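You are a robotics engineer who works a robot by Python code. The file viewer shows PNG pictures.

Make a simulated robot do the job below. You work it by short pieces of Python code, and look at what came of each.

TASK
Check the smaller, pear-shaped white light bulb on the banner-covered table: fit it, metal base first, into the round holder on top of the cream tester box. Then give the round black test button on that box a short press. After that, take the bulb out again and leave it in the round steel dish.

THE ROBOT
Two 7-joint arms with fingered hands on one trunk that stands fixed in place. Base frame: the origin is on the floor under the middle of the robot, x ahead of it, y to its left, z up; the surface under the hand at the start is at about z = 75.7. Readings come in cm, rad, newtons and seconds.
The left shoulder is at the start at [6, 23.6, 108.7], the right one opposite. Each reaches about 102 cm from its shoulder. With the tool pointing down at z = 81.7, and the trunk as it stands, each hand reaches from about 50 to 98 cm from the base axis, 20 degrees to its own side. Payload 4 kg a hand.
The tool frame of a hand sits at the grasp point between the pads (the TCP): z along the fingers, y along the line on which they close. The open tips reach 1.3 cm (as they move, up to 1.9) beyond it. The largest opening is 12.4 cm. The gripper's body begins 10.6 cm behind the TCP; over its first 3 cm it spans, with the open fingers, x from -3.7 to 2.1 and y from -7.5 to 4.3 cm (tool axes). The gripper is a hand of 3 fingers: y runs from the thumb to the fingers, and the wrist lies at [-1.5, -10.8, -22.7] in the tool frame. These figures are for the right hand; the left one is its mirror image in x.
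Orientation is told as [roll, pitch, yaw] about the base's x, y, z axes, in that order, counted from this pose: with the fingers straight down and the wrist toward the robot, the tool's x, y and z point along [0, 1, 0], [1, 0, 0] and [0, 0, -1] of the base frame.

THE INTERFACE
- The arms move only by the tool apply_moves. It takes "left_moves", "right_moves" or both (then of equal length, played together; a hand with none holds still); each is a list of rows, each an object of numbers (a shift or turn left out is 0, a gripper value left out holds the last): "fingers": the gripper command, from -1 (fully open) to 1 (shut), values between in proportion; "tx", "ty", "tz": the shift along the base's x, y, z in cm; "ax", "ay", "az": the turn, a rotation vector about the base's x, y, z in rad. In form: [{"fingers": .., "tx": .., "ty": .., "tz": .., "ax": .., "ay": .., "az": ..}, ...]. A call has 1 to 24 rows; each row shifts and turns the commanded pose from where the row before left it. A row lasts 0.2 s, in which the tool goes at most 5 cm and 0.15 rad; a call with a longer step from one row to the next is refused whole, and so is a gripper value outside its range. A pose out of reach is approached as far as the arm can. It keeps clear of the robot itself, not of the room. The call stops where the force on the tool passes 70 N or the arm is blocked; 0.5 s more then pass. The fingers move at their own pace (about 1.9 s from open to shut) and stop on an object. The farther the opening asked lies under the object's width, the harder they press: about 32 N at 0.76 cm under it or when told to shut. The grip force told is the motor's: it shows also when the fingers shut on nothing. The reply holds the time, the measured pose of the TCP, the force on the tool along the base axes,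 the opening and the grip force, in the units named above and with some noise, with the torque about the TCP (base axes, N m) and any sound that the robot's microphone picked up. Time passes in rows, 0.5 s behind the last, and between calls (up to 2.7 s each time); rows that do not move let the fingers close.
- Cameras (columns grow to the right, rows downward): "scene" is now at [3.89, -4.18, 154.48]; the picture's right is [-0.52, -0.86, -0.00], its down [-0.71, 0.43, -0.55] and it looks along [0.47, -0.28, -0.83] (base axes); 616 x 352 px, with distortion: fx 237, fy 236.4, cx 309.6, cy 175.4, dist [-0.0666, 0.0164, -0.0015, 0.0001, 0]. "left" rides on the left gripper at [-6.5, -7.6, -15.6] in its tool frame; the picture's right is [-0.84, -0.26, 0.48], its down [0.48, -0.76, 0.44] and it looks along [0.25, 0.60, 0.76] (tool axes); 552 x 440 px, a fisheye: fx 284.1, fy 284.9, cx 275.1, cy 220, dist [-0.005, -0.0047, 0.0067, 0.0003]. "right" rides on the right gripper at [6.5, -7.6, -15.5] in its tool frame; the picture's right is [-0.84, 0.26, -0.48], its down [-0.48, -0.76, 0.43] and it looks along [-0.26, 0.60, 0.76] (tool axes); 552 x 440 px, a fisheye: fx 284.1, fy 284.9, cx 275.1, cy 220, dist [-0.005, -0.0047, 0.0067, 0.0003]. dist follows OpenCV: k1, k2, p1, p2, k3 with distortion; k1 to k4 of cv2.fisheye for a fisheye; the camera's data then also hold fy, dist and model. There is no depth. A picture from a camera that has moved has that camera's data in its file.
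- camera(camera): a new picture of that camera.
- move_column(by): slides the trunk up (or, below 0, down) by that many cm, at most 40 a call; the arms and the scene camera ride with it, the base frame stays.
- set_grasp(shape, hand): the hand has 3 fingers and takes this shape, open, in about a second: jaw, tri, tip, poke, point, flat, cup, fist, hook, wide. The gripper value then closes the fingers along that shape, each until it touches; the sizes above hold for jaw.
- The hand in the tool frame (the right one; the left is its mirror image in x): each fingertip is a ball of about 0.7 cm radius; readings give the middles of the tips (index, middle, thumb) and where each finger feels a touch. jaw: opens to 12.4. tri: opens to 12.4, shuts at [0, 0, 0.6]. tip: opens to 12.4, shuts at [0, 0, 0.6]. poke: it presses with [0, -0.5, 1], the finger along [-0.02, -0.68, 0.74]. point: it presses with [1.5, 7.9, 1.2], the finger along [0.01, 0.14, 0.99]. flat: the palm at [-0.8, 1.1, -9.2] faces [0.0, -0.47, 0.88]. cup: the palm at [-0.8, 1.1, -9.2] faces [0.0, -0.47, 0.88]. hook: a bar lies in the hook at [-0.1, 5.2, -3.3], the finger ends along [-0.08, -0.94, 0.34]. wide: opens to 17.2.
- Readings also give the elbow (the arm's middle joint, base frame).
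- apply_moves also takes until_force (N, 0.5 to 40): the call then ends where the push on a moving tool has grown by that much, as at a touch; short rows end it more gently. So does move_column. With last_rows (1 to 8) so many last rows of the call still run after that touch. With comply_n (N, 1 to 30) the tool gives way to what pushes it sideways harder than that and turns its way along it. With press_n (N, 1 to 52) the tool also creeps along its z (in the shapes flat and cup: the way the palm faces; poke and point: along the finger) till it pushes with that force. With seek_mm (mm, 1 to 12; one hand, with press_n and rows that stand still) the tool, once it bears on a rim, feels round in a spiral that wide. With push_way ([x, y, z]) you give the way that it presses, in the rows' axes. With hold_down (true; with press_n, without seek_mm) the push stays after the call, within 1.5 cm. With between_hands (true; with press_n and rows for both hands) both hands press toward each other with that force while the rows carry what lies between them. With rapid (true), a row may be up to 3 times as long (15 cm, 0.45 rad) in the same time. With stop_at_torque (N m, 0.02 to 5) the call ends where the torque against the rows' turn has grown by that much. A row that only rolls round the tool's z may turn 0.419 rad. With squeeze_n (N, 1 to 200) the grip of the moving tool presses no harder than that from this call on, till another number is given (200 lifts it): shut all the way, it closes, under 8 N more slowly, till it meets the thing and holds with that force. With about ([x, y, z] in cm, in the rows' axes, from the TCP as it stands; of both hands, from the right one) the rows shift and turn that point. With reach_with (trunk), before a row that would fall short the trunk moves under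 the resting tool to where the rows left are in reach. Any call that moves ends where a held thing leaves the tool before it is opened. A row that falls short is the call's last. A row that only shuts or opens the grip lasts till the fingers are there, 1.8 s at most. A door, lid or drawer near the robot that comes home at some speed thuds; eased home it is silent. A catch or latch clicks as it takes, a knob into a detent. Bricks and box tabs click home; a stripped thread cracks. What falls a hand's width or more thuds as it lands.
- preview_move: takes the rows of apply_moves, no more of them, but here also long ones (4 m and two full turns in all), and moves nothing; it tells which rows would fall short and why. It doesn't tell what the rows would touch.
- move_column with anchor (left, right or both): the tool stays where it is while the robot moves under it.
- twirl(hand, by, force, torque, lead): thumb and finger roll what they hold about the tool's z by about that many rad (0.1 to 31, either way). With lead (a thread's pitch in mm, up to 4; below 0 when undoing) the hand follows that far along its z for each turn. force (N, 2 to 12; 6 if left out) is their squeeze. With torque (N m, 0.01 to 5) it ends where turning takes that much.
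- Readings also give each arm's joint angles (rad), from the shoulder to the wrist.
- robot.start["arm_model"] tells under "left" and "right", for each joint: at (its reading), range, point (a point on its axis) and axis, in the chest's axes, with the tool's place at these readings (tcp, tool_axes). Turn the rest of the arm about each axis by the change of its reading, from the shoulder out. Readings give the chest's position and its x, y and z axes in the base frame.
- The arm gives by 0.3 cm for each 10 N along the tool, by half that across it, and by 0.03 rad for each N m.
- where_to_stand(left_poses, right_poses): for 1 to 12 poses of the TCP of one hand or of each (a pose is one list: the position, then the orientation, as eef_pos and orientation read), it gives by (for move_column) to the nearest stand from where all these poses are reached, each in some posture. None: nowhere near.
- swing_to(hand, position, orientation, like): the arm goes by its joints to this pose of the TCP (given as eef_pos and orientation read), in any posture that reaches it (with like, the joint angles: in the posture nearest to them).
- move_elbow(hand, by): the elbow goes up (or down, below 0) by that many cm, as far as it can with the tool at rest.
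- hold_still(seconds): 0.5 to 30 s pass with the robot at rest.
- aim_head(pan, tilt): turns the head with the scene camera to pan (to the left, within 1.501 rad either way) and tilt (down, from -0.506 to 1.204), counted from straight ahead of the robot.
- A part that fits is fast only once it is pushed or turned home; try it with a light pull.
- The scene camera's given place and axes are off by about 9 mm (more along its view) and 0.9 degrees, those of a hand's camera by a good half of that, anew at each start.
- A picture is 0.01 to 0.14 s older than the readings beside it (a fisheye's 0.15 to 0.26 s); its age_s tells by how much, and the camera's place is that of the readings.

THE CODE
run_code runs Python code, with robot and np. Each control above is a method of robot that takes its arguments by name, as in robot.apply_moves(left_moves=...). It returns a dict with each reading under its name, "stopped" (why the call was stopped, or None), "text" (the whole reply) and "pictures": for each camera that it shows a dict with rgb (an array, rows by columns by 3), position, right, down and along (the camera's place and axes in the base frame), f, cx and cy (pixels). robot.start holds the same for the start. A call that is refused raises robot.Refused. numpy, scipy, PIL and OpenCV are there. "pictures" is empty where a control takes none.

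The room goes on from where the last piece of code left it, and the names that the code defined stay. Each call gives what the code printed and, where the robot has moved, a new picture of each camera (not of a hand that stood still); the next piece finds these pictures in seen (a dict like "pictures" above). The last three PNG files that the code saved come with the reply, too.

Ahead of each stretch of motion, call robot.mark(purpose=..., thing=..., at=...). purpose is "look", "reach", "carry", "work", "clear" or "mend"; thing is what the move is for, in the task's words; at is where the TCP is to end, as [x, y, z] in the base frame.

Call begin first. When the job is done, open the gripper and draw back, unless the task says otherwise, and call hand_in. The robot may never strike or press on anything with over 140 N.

Request:
begin()

```text
The code runs in /workdir/runs/start0.
t: 0.0
left_eef_pos: [56.25, -2.99, 110.33]
left_orientation: [0.001, 0.002, 0.0]
left_contact_force: [0.5, -0.5, 0.3]
left_wrist_torque: [0.01, 0.02, 0.0]
left_grip_width: 12.34
left_grip_force: 0.0
left_shape: jaw
left_fingertips: [[-0.77, 6.95, 0.48], [0.9, 6.83, 0.5], [-0.03, -6.85, 0.11]]
left_joint angles: [-0.7, 0.407, -0.024, 1.854, -0.977, 0.782, 1.25]
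left_elbow: [20.59, 23.83, 145.74]
right_eef_pos: [49.61, -52.33, 100.3]
right_orientation: [0.002, 0.003, 0.0]
right_contact_force: [0.3, 0.1, -0.2]
right_wrist_torque: [0.03, -0.02, -0.01]
right_grip_width: 12.4
right_grip_force: 0.0
right_shape: jaw
right_fingertips: [[0.81, 6.84, 0.48], [-0.95, 6.92, 0.5], [-0.03, -6.82, 0.22]]
right_joint angles: [0.503, 0.061, -0.126, 2.047, 0.415, 0.349, -1.086]
right_elbow: [11.18, -40.44, 144.67]
trunk travel left (down, up): [-45.0, 14.0]
chest position: [0.13, -0.18, 108.57]
chest axes: [[1.0, 0.0002, -0.0014], [-0.0002, 1.0, 0.0011], [0.0014, -0.0011, 1.0]]
head pan, tilt: [-0.541, 0.984]
at 0 s; pictures: scene, right, left
```

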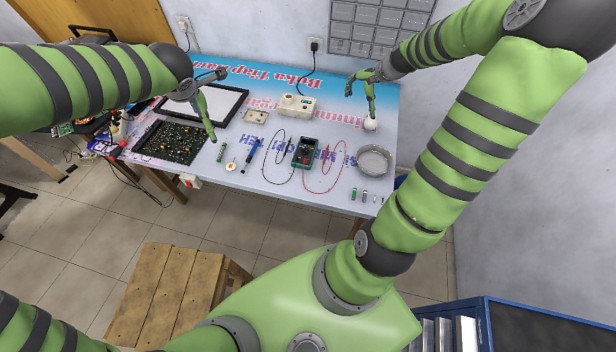

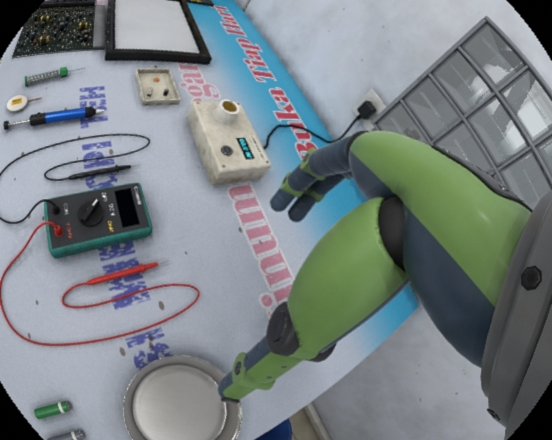

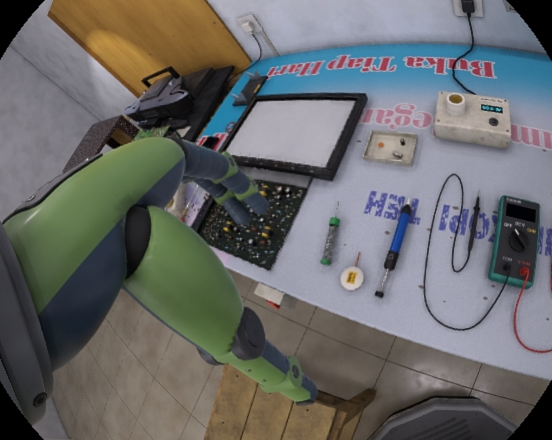

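```python
from PIL import Image
import cv2
print(robot.start.keys())
for k,p in robot.start['pictures'].items():
    print(k,{a:(b if a!='rgb' else b.shape) for a,b in p.items()})
def up(p,box,s,name):
    im=Image.fromarray(p['rgb'] if isinstance(p,dict) else p).crop(box)
    im=im.resize((int(im.width*s),int(im.height*s)),Image.BICUBIC); im.save(name)
P=robot.start['pictures']
up(P['scene'],(200,40,440,220),5,'a.png')
up(P['right'],(0,0,552,440),2,'b.png')
up(P['left'],(0,0,552,440),2,'c.png')
print(robot.start['arm_model'])
```

```text
dict_keys(['stopped', 'text', 't', 'left_eef_pos', 'left_orientation', 'left_contact_force', 'left_wrist_torque', 'left_grip_width', 'left_grip_force', 'left_shape', 'left_fingertips', 'left_joint angles', 'left_elbow', 'right_eef_pos', 'right_orientation', 'right_contact_force', 'right_wrist_torque', 'right_grip_width', 'right_grip_force', 'right_shape', 'right_fingertips', 'right_joint angles', 'right_elbow', 'trunk travel left (down, up)', 'chest position', 'chest axes', 'head pan, tilt', 'pictures', 'arm_model'])
scene {'position': array([  3.89,  -4.18, 154.48]), 'right': array([-5.150e-01, -8.572e-01, -2.000e-04]), 'down': array([-0.7145,  0.4294, -0.5523]), 'along': array([ 0.4735, -0.2843, -0.8336]), 'f': 237.0, 'cx': 309.6, 'cy': 175.4, 'fy': 236.4, 'dist': array([-0.0666,  0.0164, -0.0015,  0.0001,  0.    ]), 'model': 'radial', 'age_s': 0.112, 'rgb': (352, 616, 3)}
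right {'position': array([ 42.13, -45.88, 115.77]), 'right': array([ 0.2573, -0.8379,  0.4813]), 'down': array([-0.7604, -0.4829, -0.4343]), 'along': array([ 0.5963, -0.2542, -0.7614]), 'f': 284.1, 'cx': 275.1, 'cy': 220.0, 'fy': 284.9, 'dist': array([-0.005 , -0.0047,  0.0067,  0.0003]), 'model': 'fisheye', 'age_s': 0.226, 'rgb': (440, 552, 3)}
left {'position': array([ 48.66,  -9.53, 125.95]), 'right': array([-0.2566, -0.8364, -0.4844]), 'down': array([-0.7603,  0.484 , -0.4331]), 'along': array([ 0.5967,  0.2572, -0.7602]), 'f': 284.1, 'cx': 275.1, 'cy': 220.0, 'fy': 284.9, 'dist': array([-0.005 , -0.0047,  0.0067,  0.0003]), 'model': 'fisheye', 'age_s': 0.186, 'rgb': (440, 552, 3)}
{'left': {'at': [-0.70058, 0.40614, -0.02374, 1.85337, -0.97669, 0.78226, 1.25], 'range': [[-2.25147, 2.25147], [-1.46608, 2.05949], [-2.56563, 2.56563], [0.03491, 2.56563], [-2.86234, 2.86234], [-2.00713, 2.00713], [-3.00197, 3.00197]], 'point': [[5.87, 17.76, -16.15], [5.85, 23.67, 0.01], [9.43, 24.59, 11.35], [20.62, 24.08, 37.13], [29.73, 15.67, 35.4], [45.02, -1.23, 24.52], [49.25, -1.24, 18.94]], 'axis': [[-0.0013, 0.3439, 0.939], [0.645, 0.7179, -0.262], [-0.3007, -0.0768, -0.9506], [0.6281, 0.7341, -0.258], [-0.6053, 0.6693, 0.4308], [0.7568, 0.3161, 0.5722], [-0.6033, 0.0009, 0.7975]], 'slides': [False, False, False, False, False, False, False], 'tcp': [55.83, -2.77, 1.87], 'tool_axes': [[-0.0001, 1.0, -0.0012], [1.0, 0.0001, 0.0019], [0.0019, -0.0012, -1.0]]}, 'right': {'at': [0.50265, 0.06039, -0.12619, 2.04745, 0.41609, 0.34872, -1.08612], 'range': [[-2.25147, 2.25147], [-1.46608, 2.05949], [-2.56563, 2.56563], [0.03491, 2.56563], [-2.86234, 2.86234], [-2.00713, 2.00713], [-3.00197, 3.00197]], 'point': [[5.87, -17.56, -16.11], [5.85, -23.44, 0.06], [6.46, -27.84, 11.13], [11.07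, -40.19, 35.96], [20.95, -46.03, 30.97], [38.48, -53.69, 14.47], [42.7, -53.69, 8.89]], 'axis': [[0.0013, 0.3419, -0.9398], [0.4813, 0.8235, 0.3003], [0.0516, -0.3686, 0.9282], [0.5876, 0.7627, 0.2702], [0.6939, -0.3031, -0.6532], [0.7057, 0.4667, 0.5331], [0.6031, -0.001, -0.7977]], 'slides': [False, False, False, False, False, False, False], 'tcp': [49.27, -52.2, -8.18], 'tool_axes': [[-0.0001, 1.0, -0.0012], [1.0, 0.0001, 0.0016], [0.0016, -0.0012, -1.0]]}}
at 0 s; pictures: a.png, b.png, c.png
```

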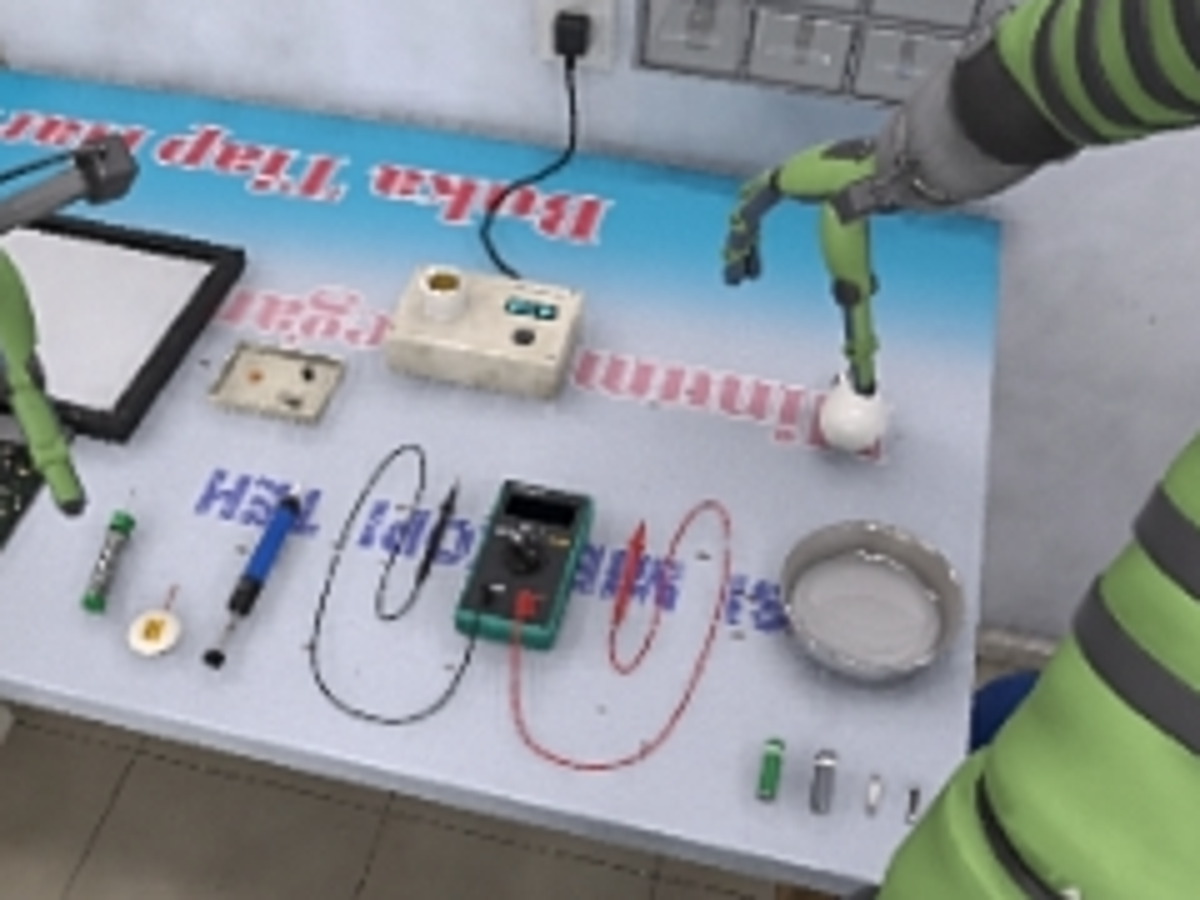

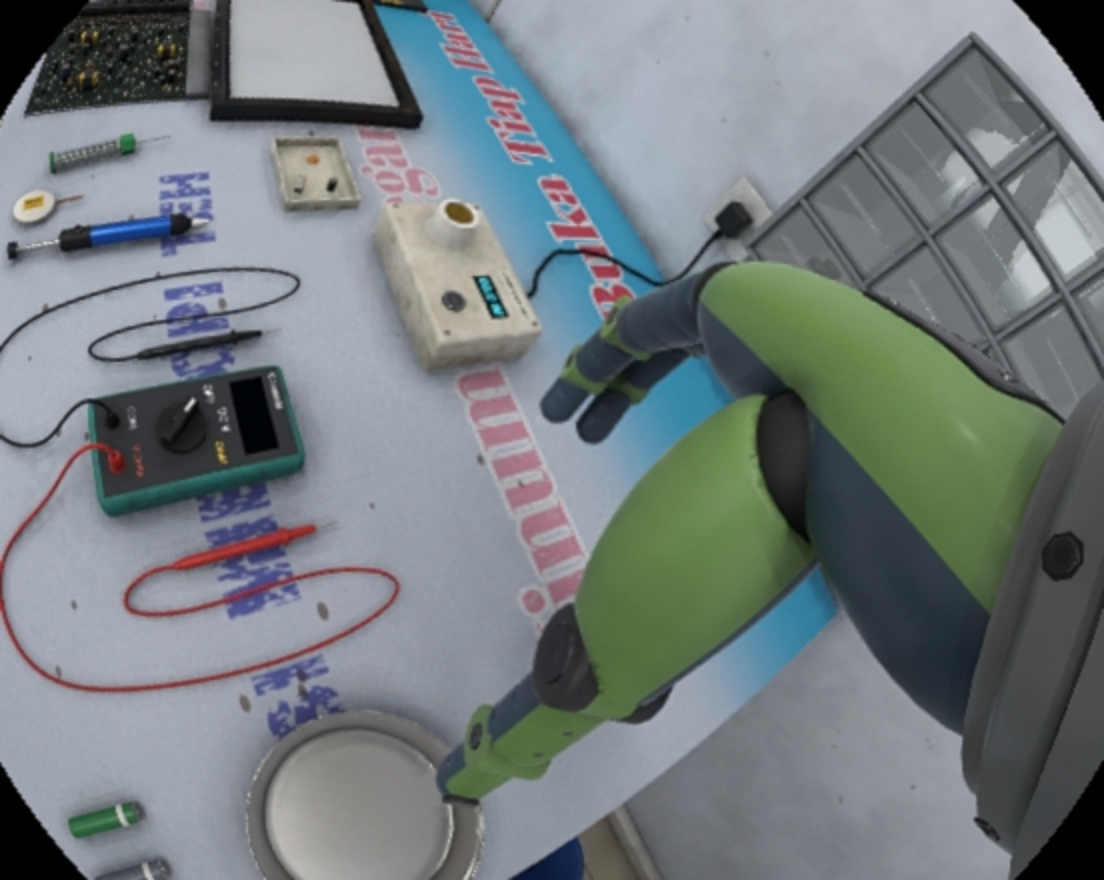

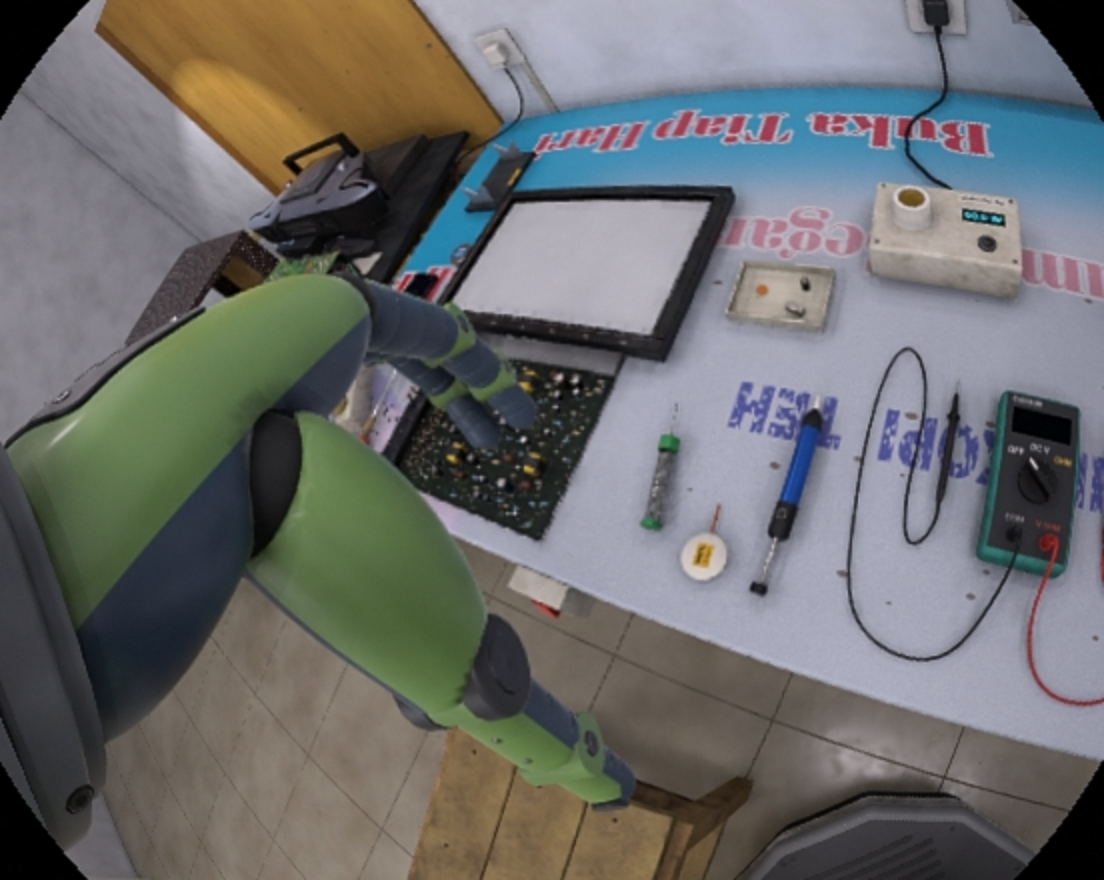

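```python
from scipy.spatial.transform import Rotation as Rot
def KM(p): return np.array([[p['f'],0,p['cx']],[0,p['fy'],p['cy']],[0,0,1.]])
def RC(p):
    M=np.array([p['right'],p['down'],p['along']]).T
    u,s,vt=np.linalg.svd(M); return u@vt
def ray(p,uv):
    pt=np.array(uv,float).reshape(1,1,2)
    if p['model']=='fisheye':
        x=(pt[0,0,0]-p['cx'])/p['f']; y=(pt[0,0,1]-p['cy'])/p['fy']
        td=np.hypot(x,y); t=td; k=p['dist']
        for _ in range(20): t=td/(1+k[0]*t**2+k[1]*t**4+k[2]*t**6+k[3]*t**8)
        d=np.array([np.sin(t)*x/max(td,1e-9),np.sin(t)*y/max(td,1e-9),np.cos(t)])
    else:
        n=cv2.undistortPoints(pt,KM(p),np.array(p['dist']))[0,0]; d=np.array([n[0],n[1],1]); d/=np.linalg.norm(d)
    return RC(p)@d
def proj(p,X):
    X=np.atleast_2d(np.array(X,float)); c=(X-p['position'])@RC(p)
    if p['model']=='fisheye':
        r=np.hypot(c[:,0],c[:,1]); t=np.arctan2(r,c[:,2]); k=p['dist']
        td=t*(1+k[0]*t**2+k[1]*t**4+k[2]*t**6+k[3]*t**8)
        return np.stack([p['cx']+p['f']*td*c[:,0]/np.maximum(r,1e-9),p['cy']+p['fy']*td*c[:,1]/np.maximum(r,1e-9)],1)
    return cv2.projectPoints(c.reshape(-1,1,3),np.zeros(3),np.zeros(3),KM(p),np.array(p['dist']))[0][:,0]
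def onz(p,uv,z):
    d=ray(p,uv); return p['position']+d*(z-p['position'][2])/d[2]
def tri(obs):
    A=np.zeros((3,3)); b=np.zeros(3)
    for p,uv in obs:
        d=ray(p,uv); M=np.eye(3)-np.outer(d,d); A+=M; b+=M@p['position']
    X=np.linalg.solve(A,b)
    return X,[np.round(proj(p,X)[0]-uv,1) for p,uv in obs]
np.set_printoptions(precision=2,suppress=True)
def sc(u,v): return (200+(u+.5)/5-.5,40+(v+.5)/5-.5)
def h2(u,v): return ((u+.5)/2-.5,(v+.5)/2-.5)
S,Rr,L=P['scene'],P['right'],P['left']
print('holder',tri([(S,sc(442,282)),(Rr,h2(458,212)),(L,h2(912,197))]))
print('holder',tri([(Rr,h2(458,212)),(L,h2(912,197))]))
print('button',tri([(S,sc(523,337)),(Rr,h2(453,300)),(L,h2(987,243))]))
print('button',tri([(Rr,h2(453,300)),(L,h2(987,243))]))
print('orange',tri([(S,sc(256,376)),(Rr,h2(313,160)),(L,h2(762,290))]))
print('solder',tri([(S,sc(155,629)),(Rr,h2(34,204)),(L,h2(704,555))]))
print('bulb',onz(S,sc(853,419),78.7),'dish',onz(S,sc(872,598),79.5))
up(P['scene'],(350,100,395,145),20,'a.png')
up(P['right'],(180,85,285,190),9,'b.png')
up(P['scene'],(0,0,616,352),2.5,'c.png')
```

```text
holder (array([ 85.7 , -41.27,  83.89]), [array([-0.9,  2.5]), array([ 3.1, -2.4]), array([ 1.7, -1.9])])
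holder (array([ 85.96, -41.01,  83.06]), [array([ 0.7, -0.6]), array([0.2, 0.9])])
button (array([ 77.8 , -45.24,  81.39]), [array([-0.8,  2.6]), array([ 2.9, -2.7]), array([ 1.9, -2.4])])
button (array([ 78.08, -45.09,  80.37]), [array([ 0.6, -0.5]), array([0.1, 0.6])])
orange (array([ 90.37, -23.16,  77.24]), [array([-1.2,  2.7]), array([ 2.4, -3.3]), array([ 3.5, -2.3])])
solder (array([66.31, -4.71, 78.44]), [array([-1. ,  2.8]), array([ 0.8, -5. ]), array([ 5.6, -3.1])])
bulb [ 57.05 -68.09  78.7 ] dish [ 39.89 -55.81  79.5 ]
at 0 s; pictures: a.png, b.png, c.png
```

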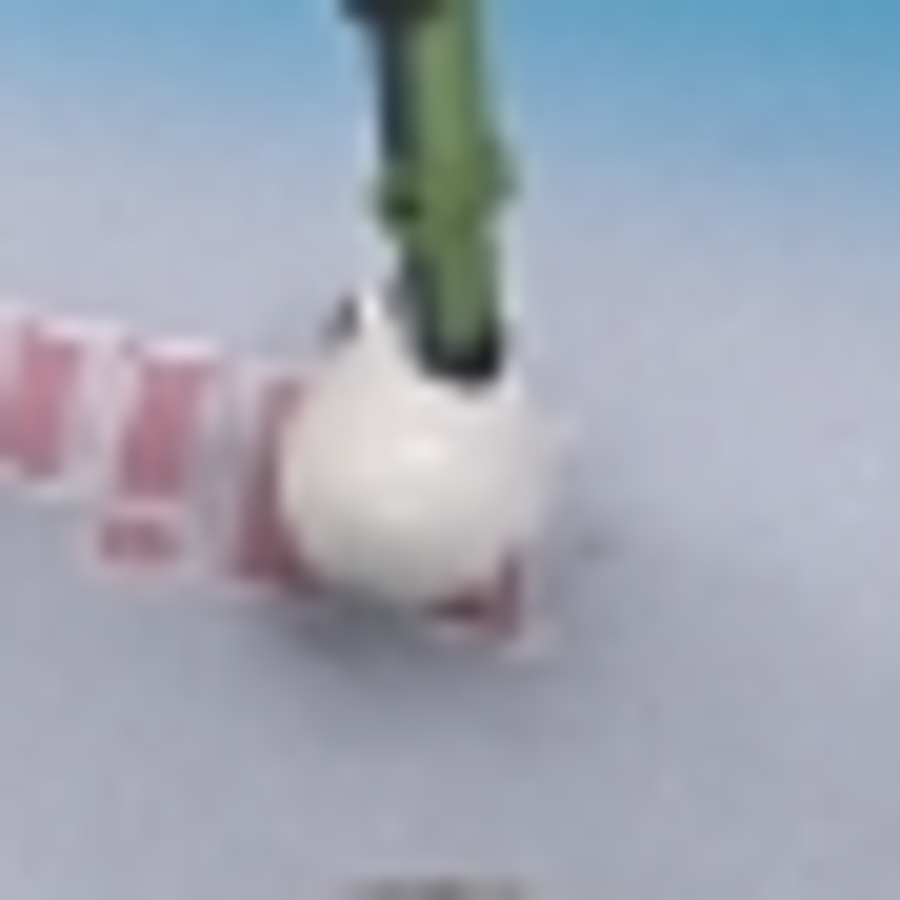

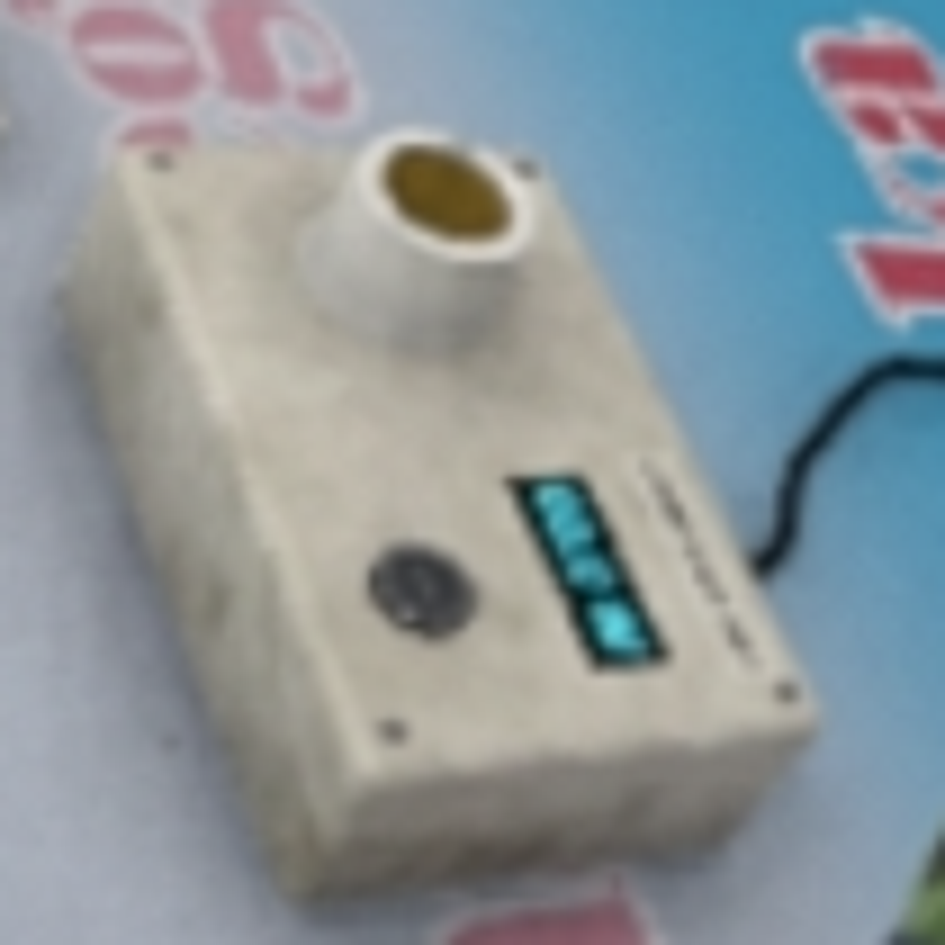

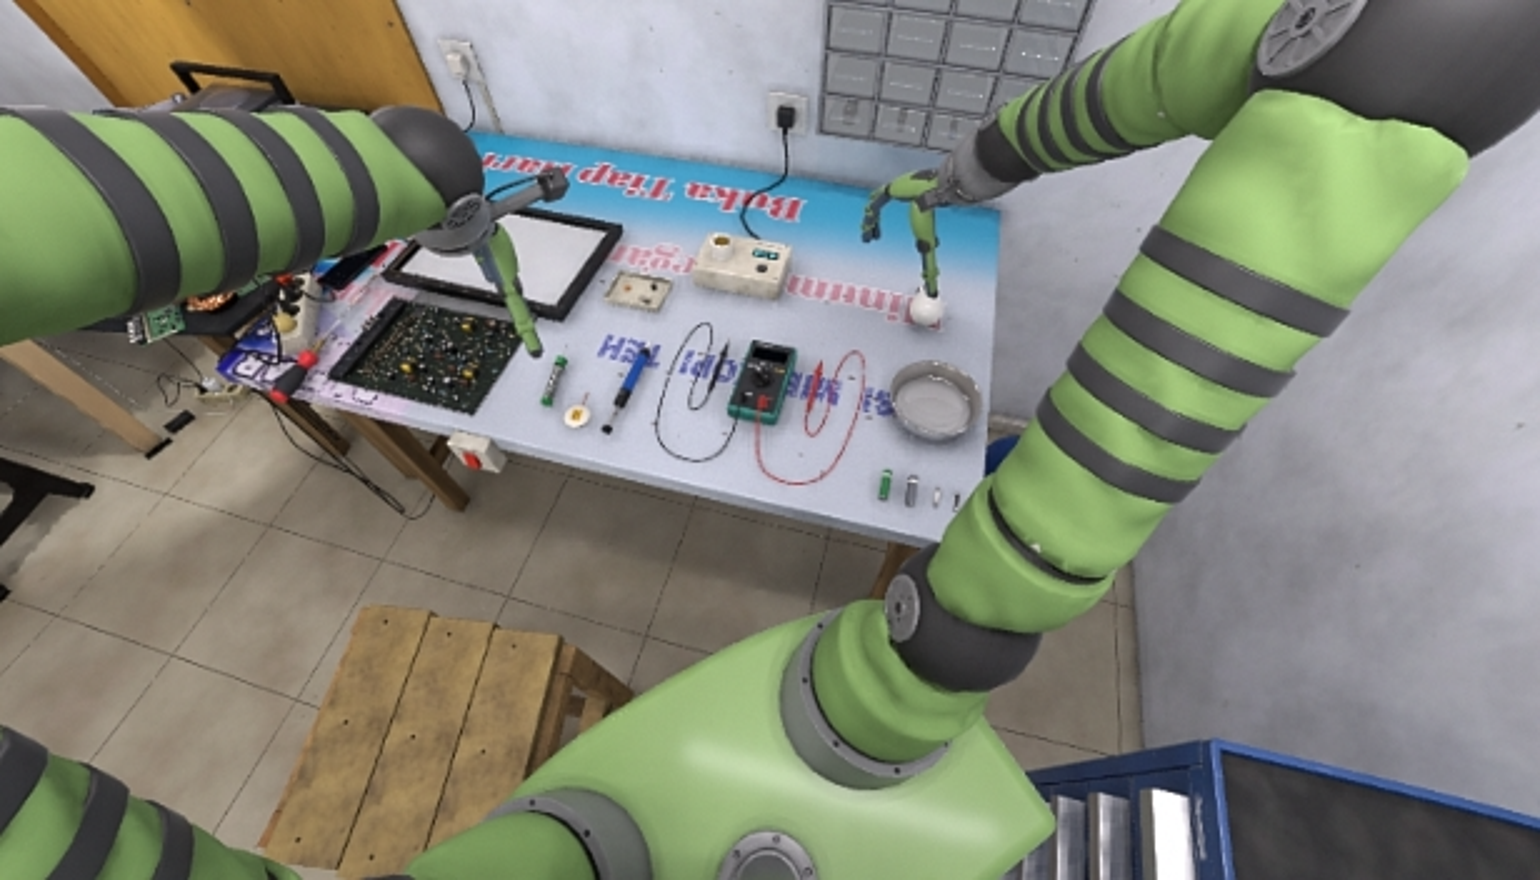

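```python
def avg(cam,n=8):
    ims=[];pos=[];ax=[]
    for i in range(n):
        p=robot.camera(camera=cam)['pictures'][cam]; ims.append(p['rgb'].astype(float)); pos.append(p['position']); ax.append([p['right'],p['down'],p['along']])
    q=dict(p); q['rgb']=np.clip(np.mean(ims,0)+.5,0,255).astype(np.uint8); q['position']=np.mean(pos,0)
    q['right'],q['down'],q['along']=np.mean(ax,0)
    return q
S0=avg('scene'); R0=avg('right'); L0=avg('left')
r=robot.camera(camera='scene'); print(r['text'])
print(S0['position'],R0['position'],L0['position'])
up(S0,(350,100,395,145),20,'a.png')
up(S0,(70,70,200,175),9,'b.png')
up(L0,(120,60,290,250),5,'c.png')
```

```text
taken
[  3.89  -4.18 154.48] [ 42.13 -45.88 115.77] [ 48.66  -9.53 125.95]
at 0 s; pictures: a.png, b.png, c.png
```

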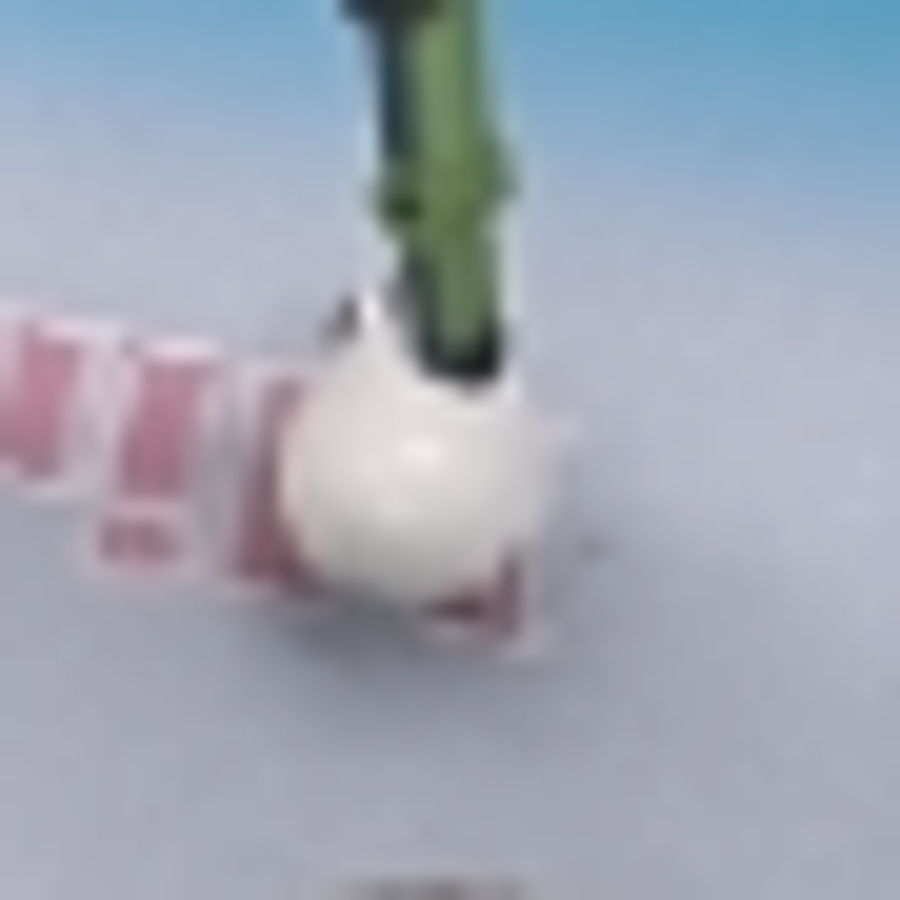

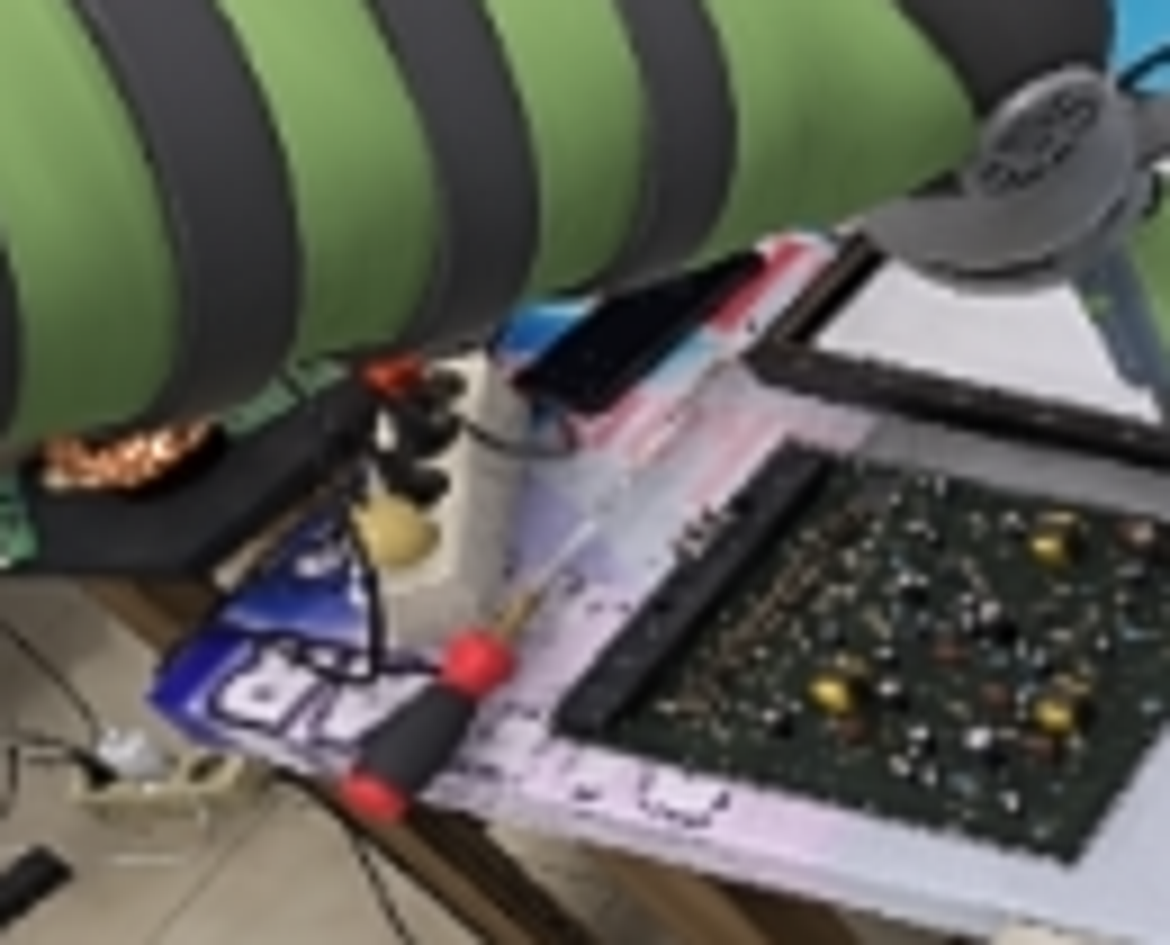

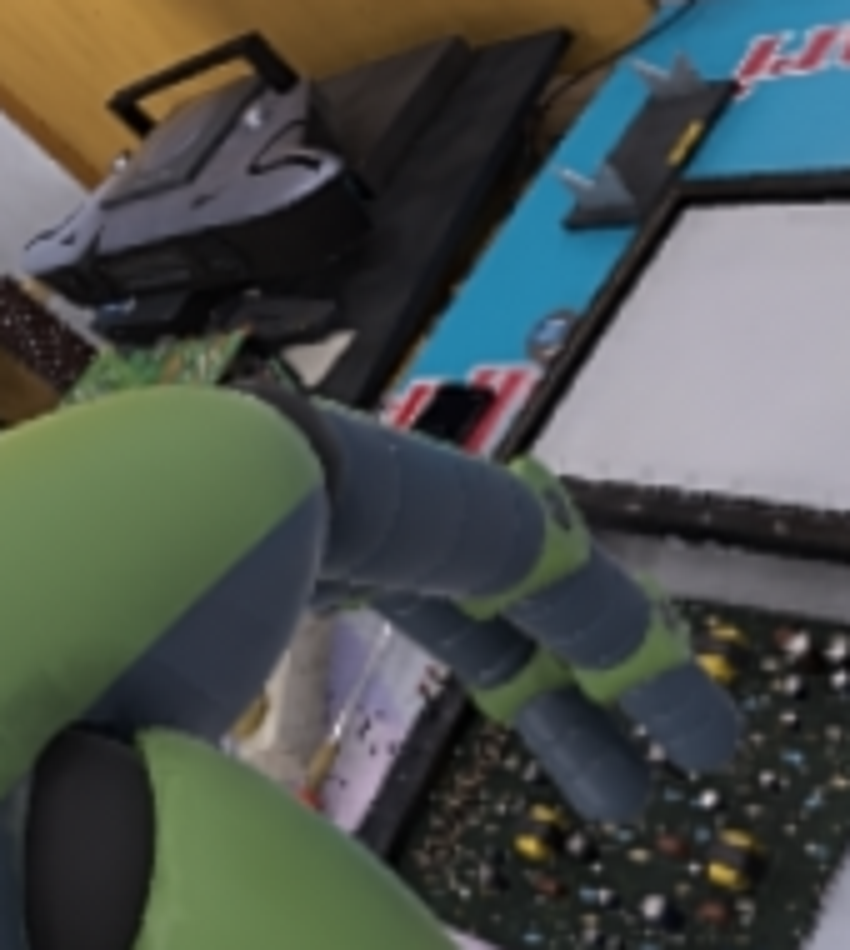

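```python
def top(p,x0,x1,y0,y1,z,s):
    xs=np.arange(x1,x0,-1/s); ys=np.arange(y1,y0,-1/s)
    X,Y=np.meshgrid(xs,ys,indexing='ij')
    uv=proj(p,np.stack([X.ravel(),Y.ravel(),np.full(X.size,z)],1)).reshape(X.shape+(2,)).astype(np.float32)
    return cv2.remap(p['rgb'],uv[...,0],uv[...,1],cv2.INTER_CUBIC)
def grid(im,x0,x1,y0,y1,s,st=10):
    im=im.copy()
    for x in np.arange(np.ceil(x0/st)*st,x1,st):
        v=int(round((x1-x)*s)); cv2.line(im,(0,v),(im.shape[1],v),(255,255,0),1); cv2.putText(im,'%g'%x,(2,v-2),0,.45,(255,0,0),1)
    for y in np.arange(np.ceil(y0/st)*st,y1,st):
        u=int(round((y1-y)*s)); cv2.line(im,(u,0),(u,im.shape[0]),(255,255,0),1); cv2.putText(im,'%g'%y,(u+2,12),0,.45,(255,0,0),1)
    return im
B=(15,125,-105,15)
for p,n in ((S0,'a'),(R0,'b'),(L0,'c')):
    Image.fromarray(grid(top(p,*B,75.7,8),*B,8)).save(n+'.png')
c=onz(S0,(350+410/20-.5,100+470/20-.5),78.7); e=onz(S0,(350+375/20-.5,100+310/20-.5),77.2)
print(c,e,np.degrees(np.arctan2(*(e-c)[[1,0]])),np.linalg.norm(e-c))
```

```text
[ 57.29 -68.17  78.7 ] [ 62.99 -72.17  77.2 ] -35.06004407627801 7.119675137103232
at 0 s; pictures: a.png, b.png, c.png
```

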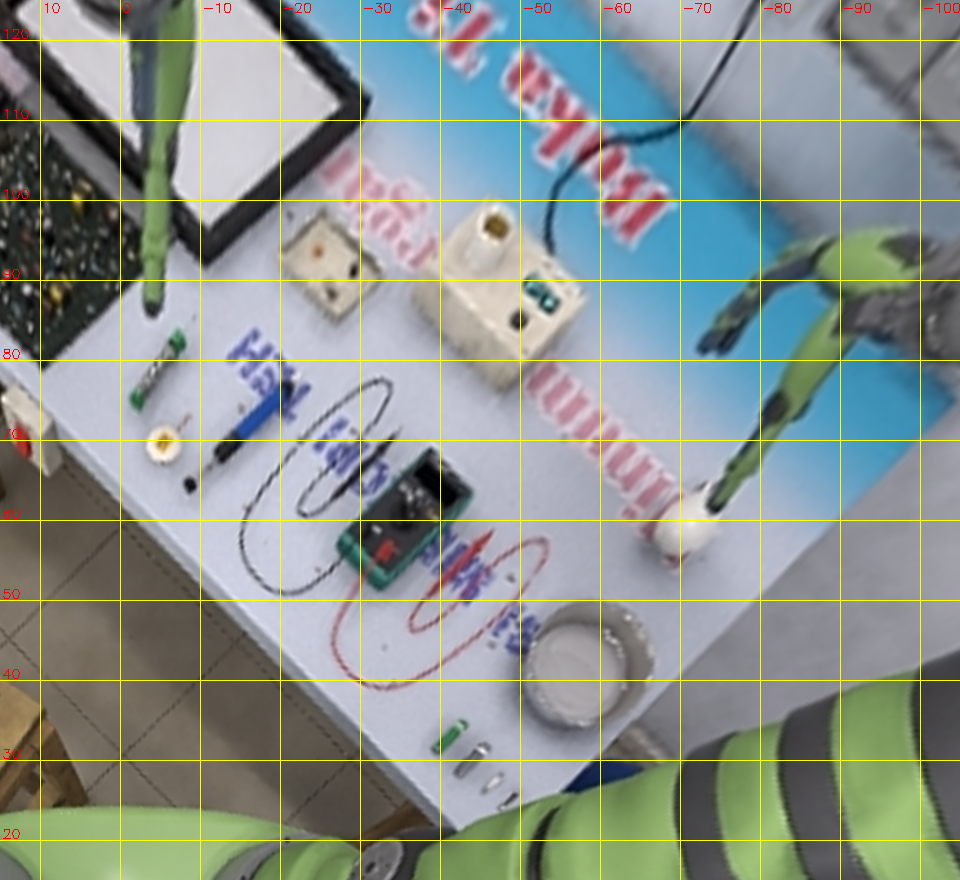

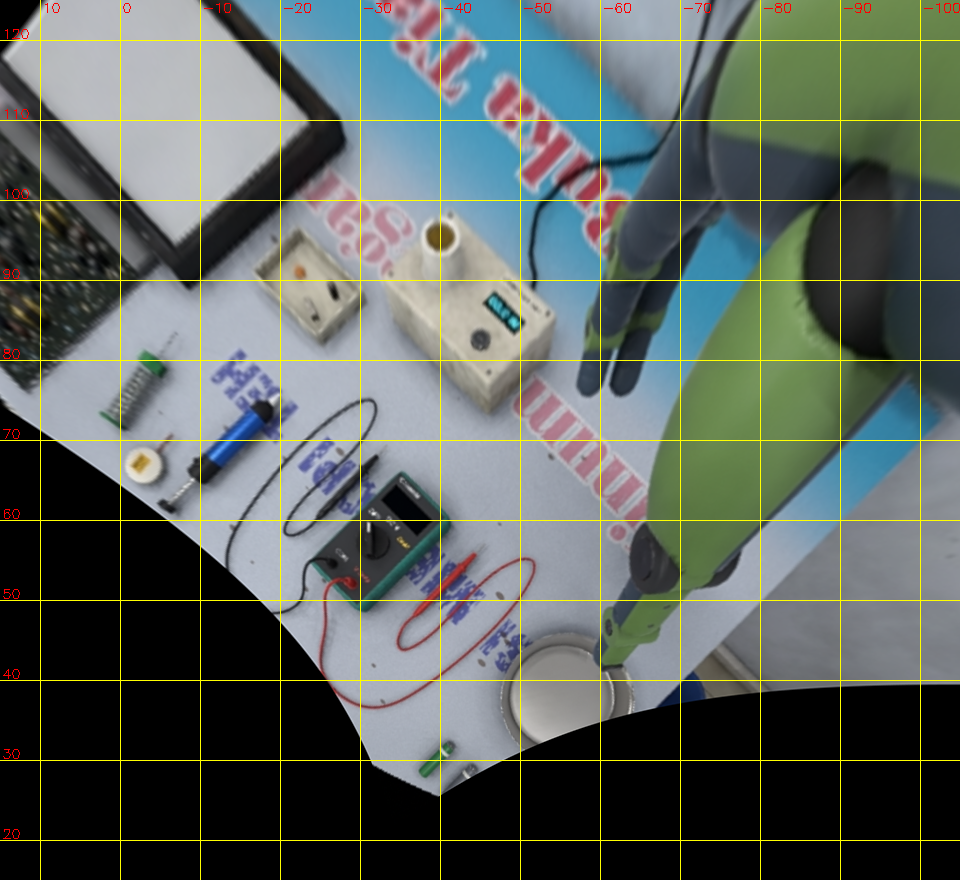

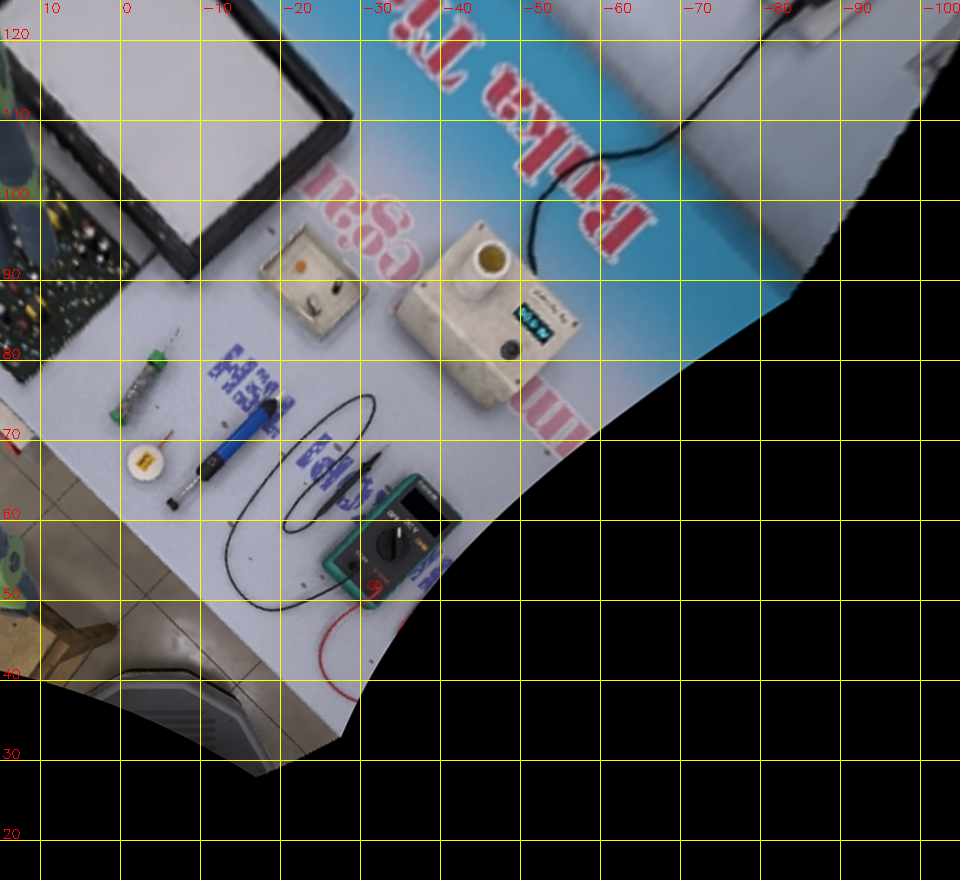

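```python
from scipy.optimize import least_squares
ZT=75.7
CAL={'scene':np.zeros(6),'right':np.zeros(6),'left':np.zeros(6)}
S0['cam']='scene';R0['cam']='right';L0['cam']='left'
def cor(p,cal=None):
    c=(cal or CAL)[p['cam']]; R=RC(p); q=dict(p)
    q['position']=p['position']+R@c[:3]; R2=R@Rot.from_rotvec(c[3:]).as_matrix()
    q['right'],q['down'],q['along']=R2.T; return q
def patch(p,c,h,s,z=ZT):
    return top(p,c[0]-h,c[0]+h,c[1]-h,c[1]+h,z,s)
def feat(im):
    f=im.astype(np.float32); g=f.mean(2)
    return cv2.GaussianBlur(g,(0,0),1.5)
def match(pa,pb,c,h=2.5,srch=3.5,s=10,z=ZT):
    A=feat(patch(pa,c,h,s,z)); Bm=feat(patch(pb,c,h+srch,s,z))
    m=cv2.matchTemplate(Bm,A,cv2.TM_CCOEFF_NORMED); _,v,_,l=cv2.minMaxLoc(m)
    u,w=l
    if not(0<u<m.shape[1]-1 and 0<w<m.shape[0]-1): return None,0
    du=.5*(m[w,u-1]-m[w,u+1])/(m[w,u-1]-2*m[w,u]+m[w,u+1]); dw=.5*(m[w-1,u]-m[w+1,u])/(m[w-1,u]-2*m[w,u]+m[w+1,u])
    return np.array([c[0]+srch-(w+dw)/s,c[1]+srch-(u+du)/s,z]),v
FP=[(78,-13.5),(67,-24.5),(74,-31),(100,-27),(96,-32),(112,-49),(108,-53),(116,-41),(120,-36),(73,-53),(69,-57),(63,-62),(44,-48),(54,-50),(38,-30),(45,-36),(59,-21.5),(50,-18),(97,-62),(125,-29),(130,-20),(59,-65)]
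OBS=[]  # (picA,uvA,picB,uvB,z)
def collect(pa,pb,pts,srch=3.5,thr=.8,h=2.5):
    out=[]; a=cor(pa); b=cor(pb)
    for c in pts:
        X=np.array([c[0],c[1],ZT]); ua=proj(a,X)[0]; ub=proj(b,X)[0]
        ok=all(10<u[0]<p['rgb'].shape[1]-10 and 10<u[1]<p['rgb'].shape[0]-10 for u,p in((ua,a),(ub,b)))
        if not ok: continue
        Y,v=match(a,b,c,h=h,srch=srch)
        if Y is not None and v>thr: out.append((pa,ua,pb,proj(b,Y)[0])); print(pa['cam'],pb['cam'],c,(Y-X)[:2],round(v,2))
    return out
o1=collect(R0,S0,FP); o2=collect(L0,S0,FP); o3=collect(R0,L0,FP,srch=1.5)
```

```text
right scene (78, -13.5) [ 2.54 -1.75] 0.97
right scene (67, -24.5) [ 2.41 -1.7 ] 0.96
right scene (74, -31) [ 2.43 -1.71] 0.95
right scene (100, -27) [ 2.92 -1.96] 0.98
right scene (96, -32) [ 2.86 -1.96] 0.95
right scene (112, -49) [ 3.24 -2.21] 0.94
right scene (108, -53) [ 3.02 -2.13] 0.94
right scene (116, -41) [ 3.31 -2.19] 0.94
right scene (73, -53) [ 2.33 -1.58] 0.97
right scene (69, -57) [ 2.35 -1.58] 0.94
right scene (63, -62) [ 2.26 -1.53] 0.94
right scene (44, -48) [ 2.23 -1.28] 0.89
right scene (54, -50) [ 2.31 -1.5 ] 0.93
right scene (45, -36) [ 2.34 -1.47] 0.93
right scene (59, -21.5) [ 2.44 -1.7 ] 0.95
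left scene (78, -13.5) [ 1.84 -2.09] 0.93
left scene (67, -24.5) [ 1.88 -1.95] 0.95
left scene (74, -31) [ 1.91 -1.89] 0.94
left scene (100, -27) [ 1.81 -2.26] 0.94
left scene (96, -32) [ 1.88 -2.24] 0.94
left scene (112, -49) [ 2.01 -2.43] 0.87
left scene (108, -53) [ 1.98 -2.41] 0.92
left scene (116, -41) [ 1.93 -2.47] 0.87
left scene (120, -36) [ 1.86 -2.5 ] 0.87
left scene (73, -53) [ 1.82 -2.07] 0.96
left scene (59, -21.5) [ 2.11 -1.88] 0.95
left scene (50, -18) [ 2.08 -1.82] 0.94
left scene (97, -62) [ 2.08 -2.52] 0.93
left scene (125, -29) [ 2.29 -1.42] 0.94
right left (78, -13.5) [0.7  0.33] 0.99
right left (67, -24.5) [0.51 0.24] 0.97
right left (74, -31) [0.53 0.19] 0.98
right left (100, -27) [1.13 0.34] 0.98
right left (96, -32) [0.97 0.29] 0.98
right left (112, -49) [1.17 0.25] 0.96
right left (108, -53) [1.04 0.28] 0.97
right left (116, -41) [1.42 0.24] 0.95
right left (73, -53) [0.52 0.48] 0.99
right left (59, -21.5) [0.32 0.19] 0.97
at 0 s; pictures: none, as the robot has not moved
```

```python
OBS=o1+[o for o in o2 if proj(cor(o[0]),[125,-29,ZT])[0].tolist()!=o[1].tolist()]+o3
TR=[]  # free 3D tracks: list of [(pic,uv)]
KN=[]  # known points: (pic,uv,X,sigma_px)
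def solve():
    global CAL,ZT
    def unpack(x): return {'scene':x[0:6],'right':x[6:12],'left':x[12:18]},x[18]
    def res(x):
        cal,z=unpack(x); cache={}
        def C(p):
            if id(p) not in cache: cache[id(p)]=cor(p,cal)
            return cache[id(p)]
        r=[]
        for pa,ua,pb,ub in OBS:
            r+=list((proj(C(pb),onz(C(pa),ua,z))[0]-ub)/.5)
        for t in TR:
            X,_=tri([(C(p),u) for p,u in t])
            for p,u in t: r+=list((proj(C(p),X)[0]-u)/.5)
        for p,u,X,s in KN: r+=list((proj(C(p),X)[0]-u)/s)
        r+=list(x[0:3]/.6)+list(x[3:6]/.01)+list(x[6:9]/.35)+list(x[9:12]/.006)+list(x[12:15]/.35)+list(x[15:18]/.006)+[(z-75.7)/.15]
        return np.array(r)
    x0=np.r_[CAL['scene'],CAL['right'],CAL['left'],ZT]
    s=least_squares(res,x0,loss='soft_l1',x_scale=np.r_[[1,1,1,.01,.01,.01]*3,1])
    CAL,ZT=unpack(s.x); r=res(s.x)
    print('rms',np.sqrt(np.mean(r[:-19]**2)),'ZT',ZT)
    for k,v in CAL.items(): print(k,v[:3],np.degrees(v[3:]))
solve()
Sc,Rc,Lc=cor(S0),cor(R0),cor(L0)
print('holder',tri([(Sc,sc(442,282)),(Rc,h2(458,212)),(Lc,h2(912,197))]))
print('button',tri([(Sc,sc(523,337)),(Rc,h2(453,300)),(Lc,h2(987,243))]))
c=onz(Sc,(350+410/20-.5,100+470/20-.5),78.7); e=onz(Sc,(350+375/20-.5,100+310/20-.5),77.2)
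print(c,e,np.degrees(np.arctan2(*(e-c)[[1,0]])),np.linalg.norm(e-c))
def circ(c,r,n=60,ax=(0,0,1)):
    ax=np.array(ax,float); a=np.cross(ax,[.3,.5,.1]); a/=np.linalg.norm(a); b=np.cross(ax,a)
    t=np.linspace(0,2*np.pi,n); return np.array(c)+r*(np.outer(np.cos(t),a)+np.outer(np.sin(t),b))
def over(p,box,s,curves,name=None,dots=True):
    im=np.array(Image.fromarray(p['rgb']).crop(box).resize((int((box[2]-box[0])*s),int((box[3]-box[1])*s)),Image.BICUBIC))
    for X in curves:
        uv=(proj(p,X)+.5-np.array(box[:2]))*s-.5
        for u in uv: cv2.circle(im,(int(round(u[0])),int(round(u[1]))),1,(255,0,0),-1)
    if name: Image.fromarray(im).save(name)
    return im
up(S0,(350,135,400,185),18,'a.png')
up(R0,(110,340,260,440),7,'b.png')
```

```text
rms 0.2474810804296087 ZT 75.77215037805355
scene [ 0.09  1.05 -1.61] [-0.57 -0.07 -0.35]
right [0.01 0.06 0.24] [0.2  0.16 0.09]
left [ 0.1  -0.02  0.44] [-0.05  0.73 -0.07]
holder (array([ 85.41, -41.15,  83.44]), [array([ 0.1, -0.1]), array([-0.1, -0.1]), array([-0.2,  0.3])])
button (array([ 77.57, -45.2 ,  80.88]), [array([-0. , -0.1]), array([-0.1,  0.2]), array([0. , 0.1])])
[ 55.39 -66.81  78.7 ] [ 61.04 -70.72  77.2 ] -34.60250739010803 7.033093406396916
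at 0 s; pictures: a.png, b.png
```

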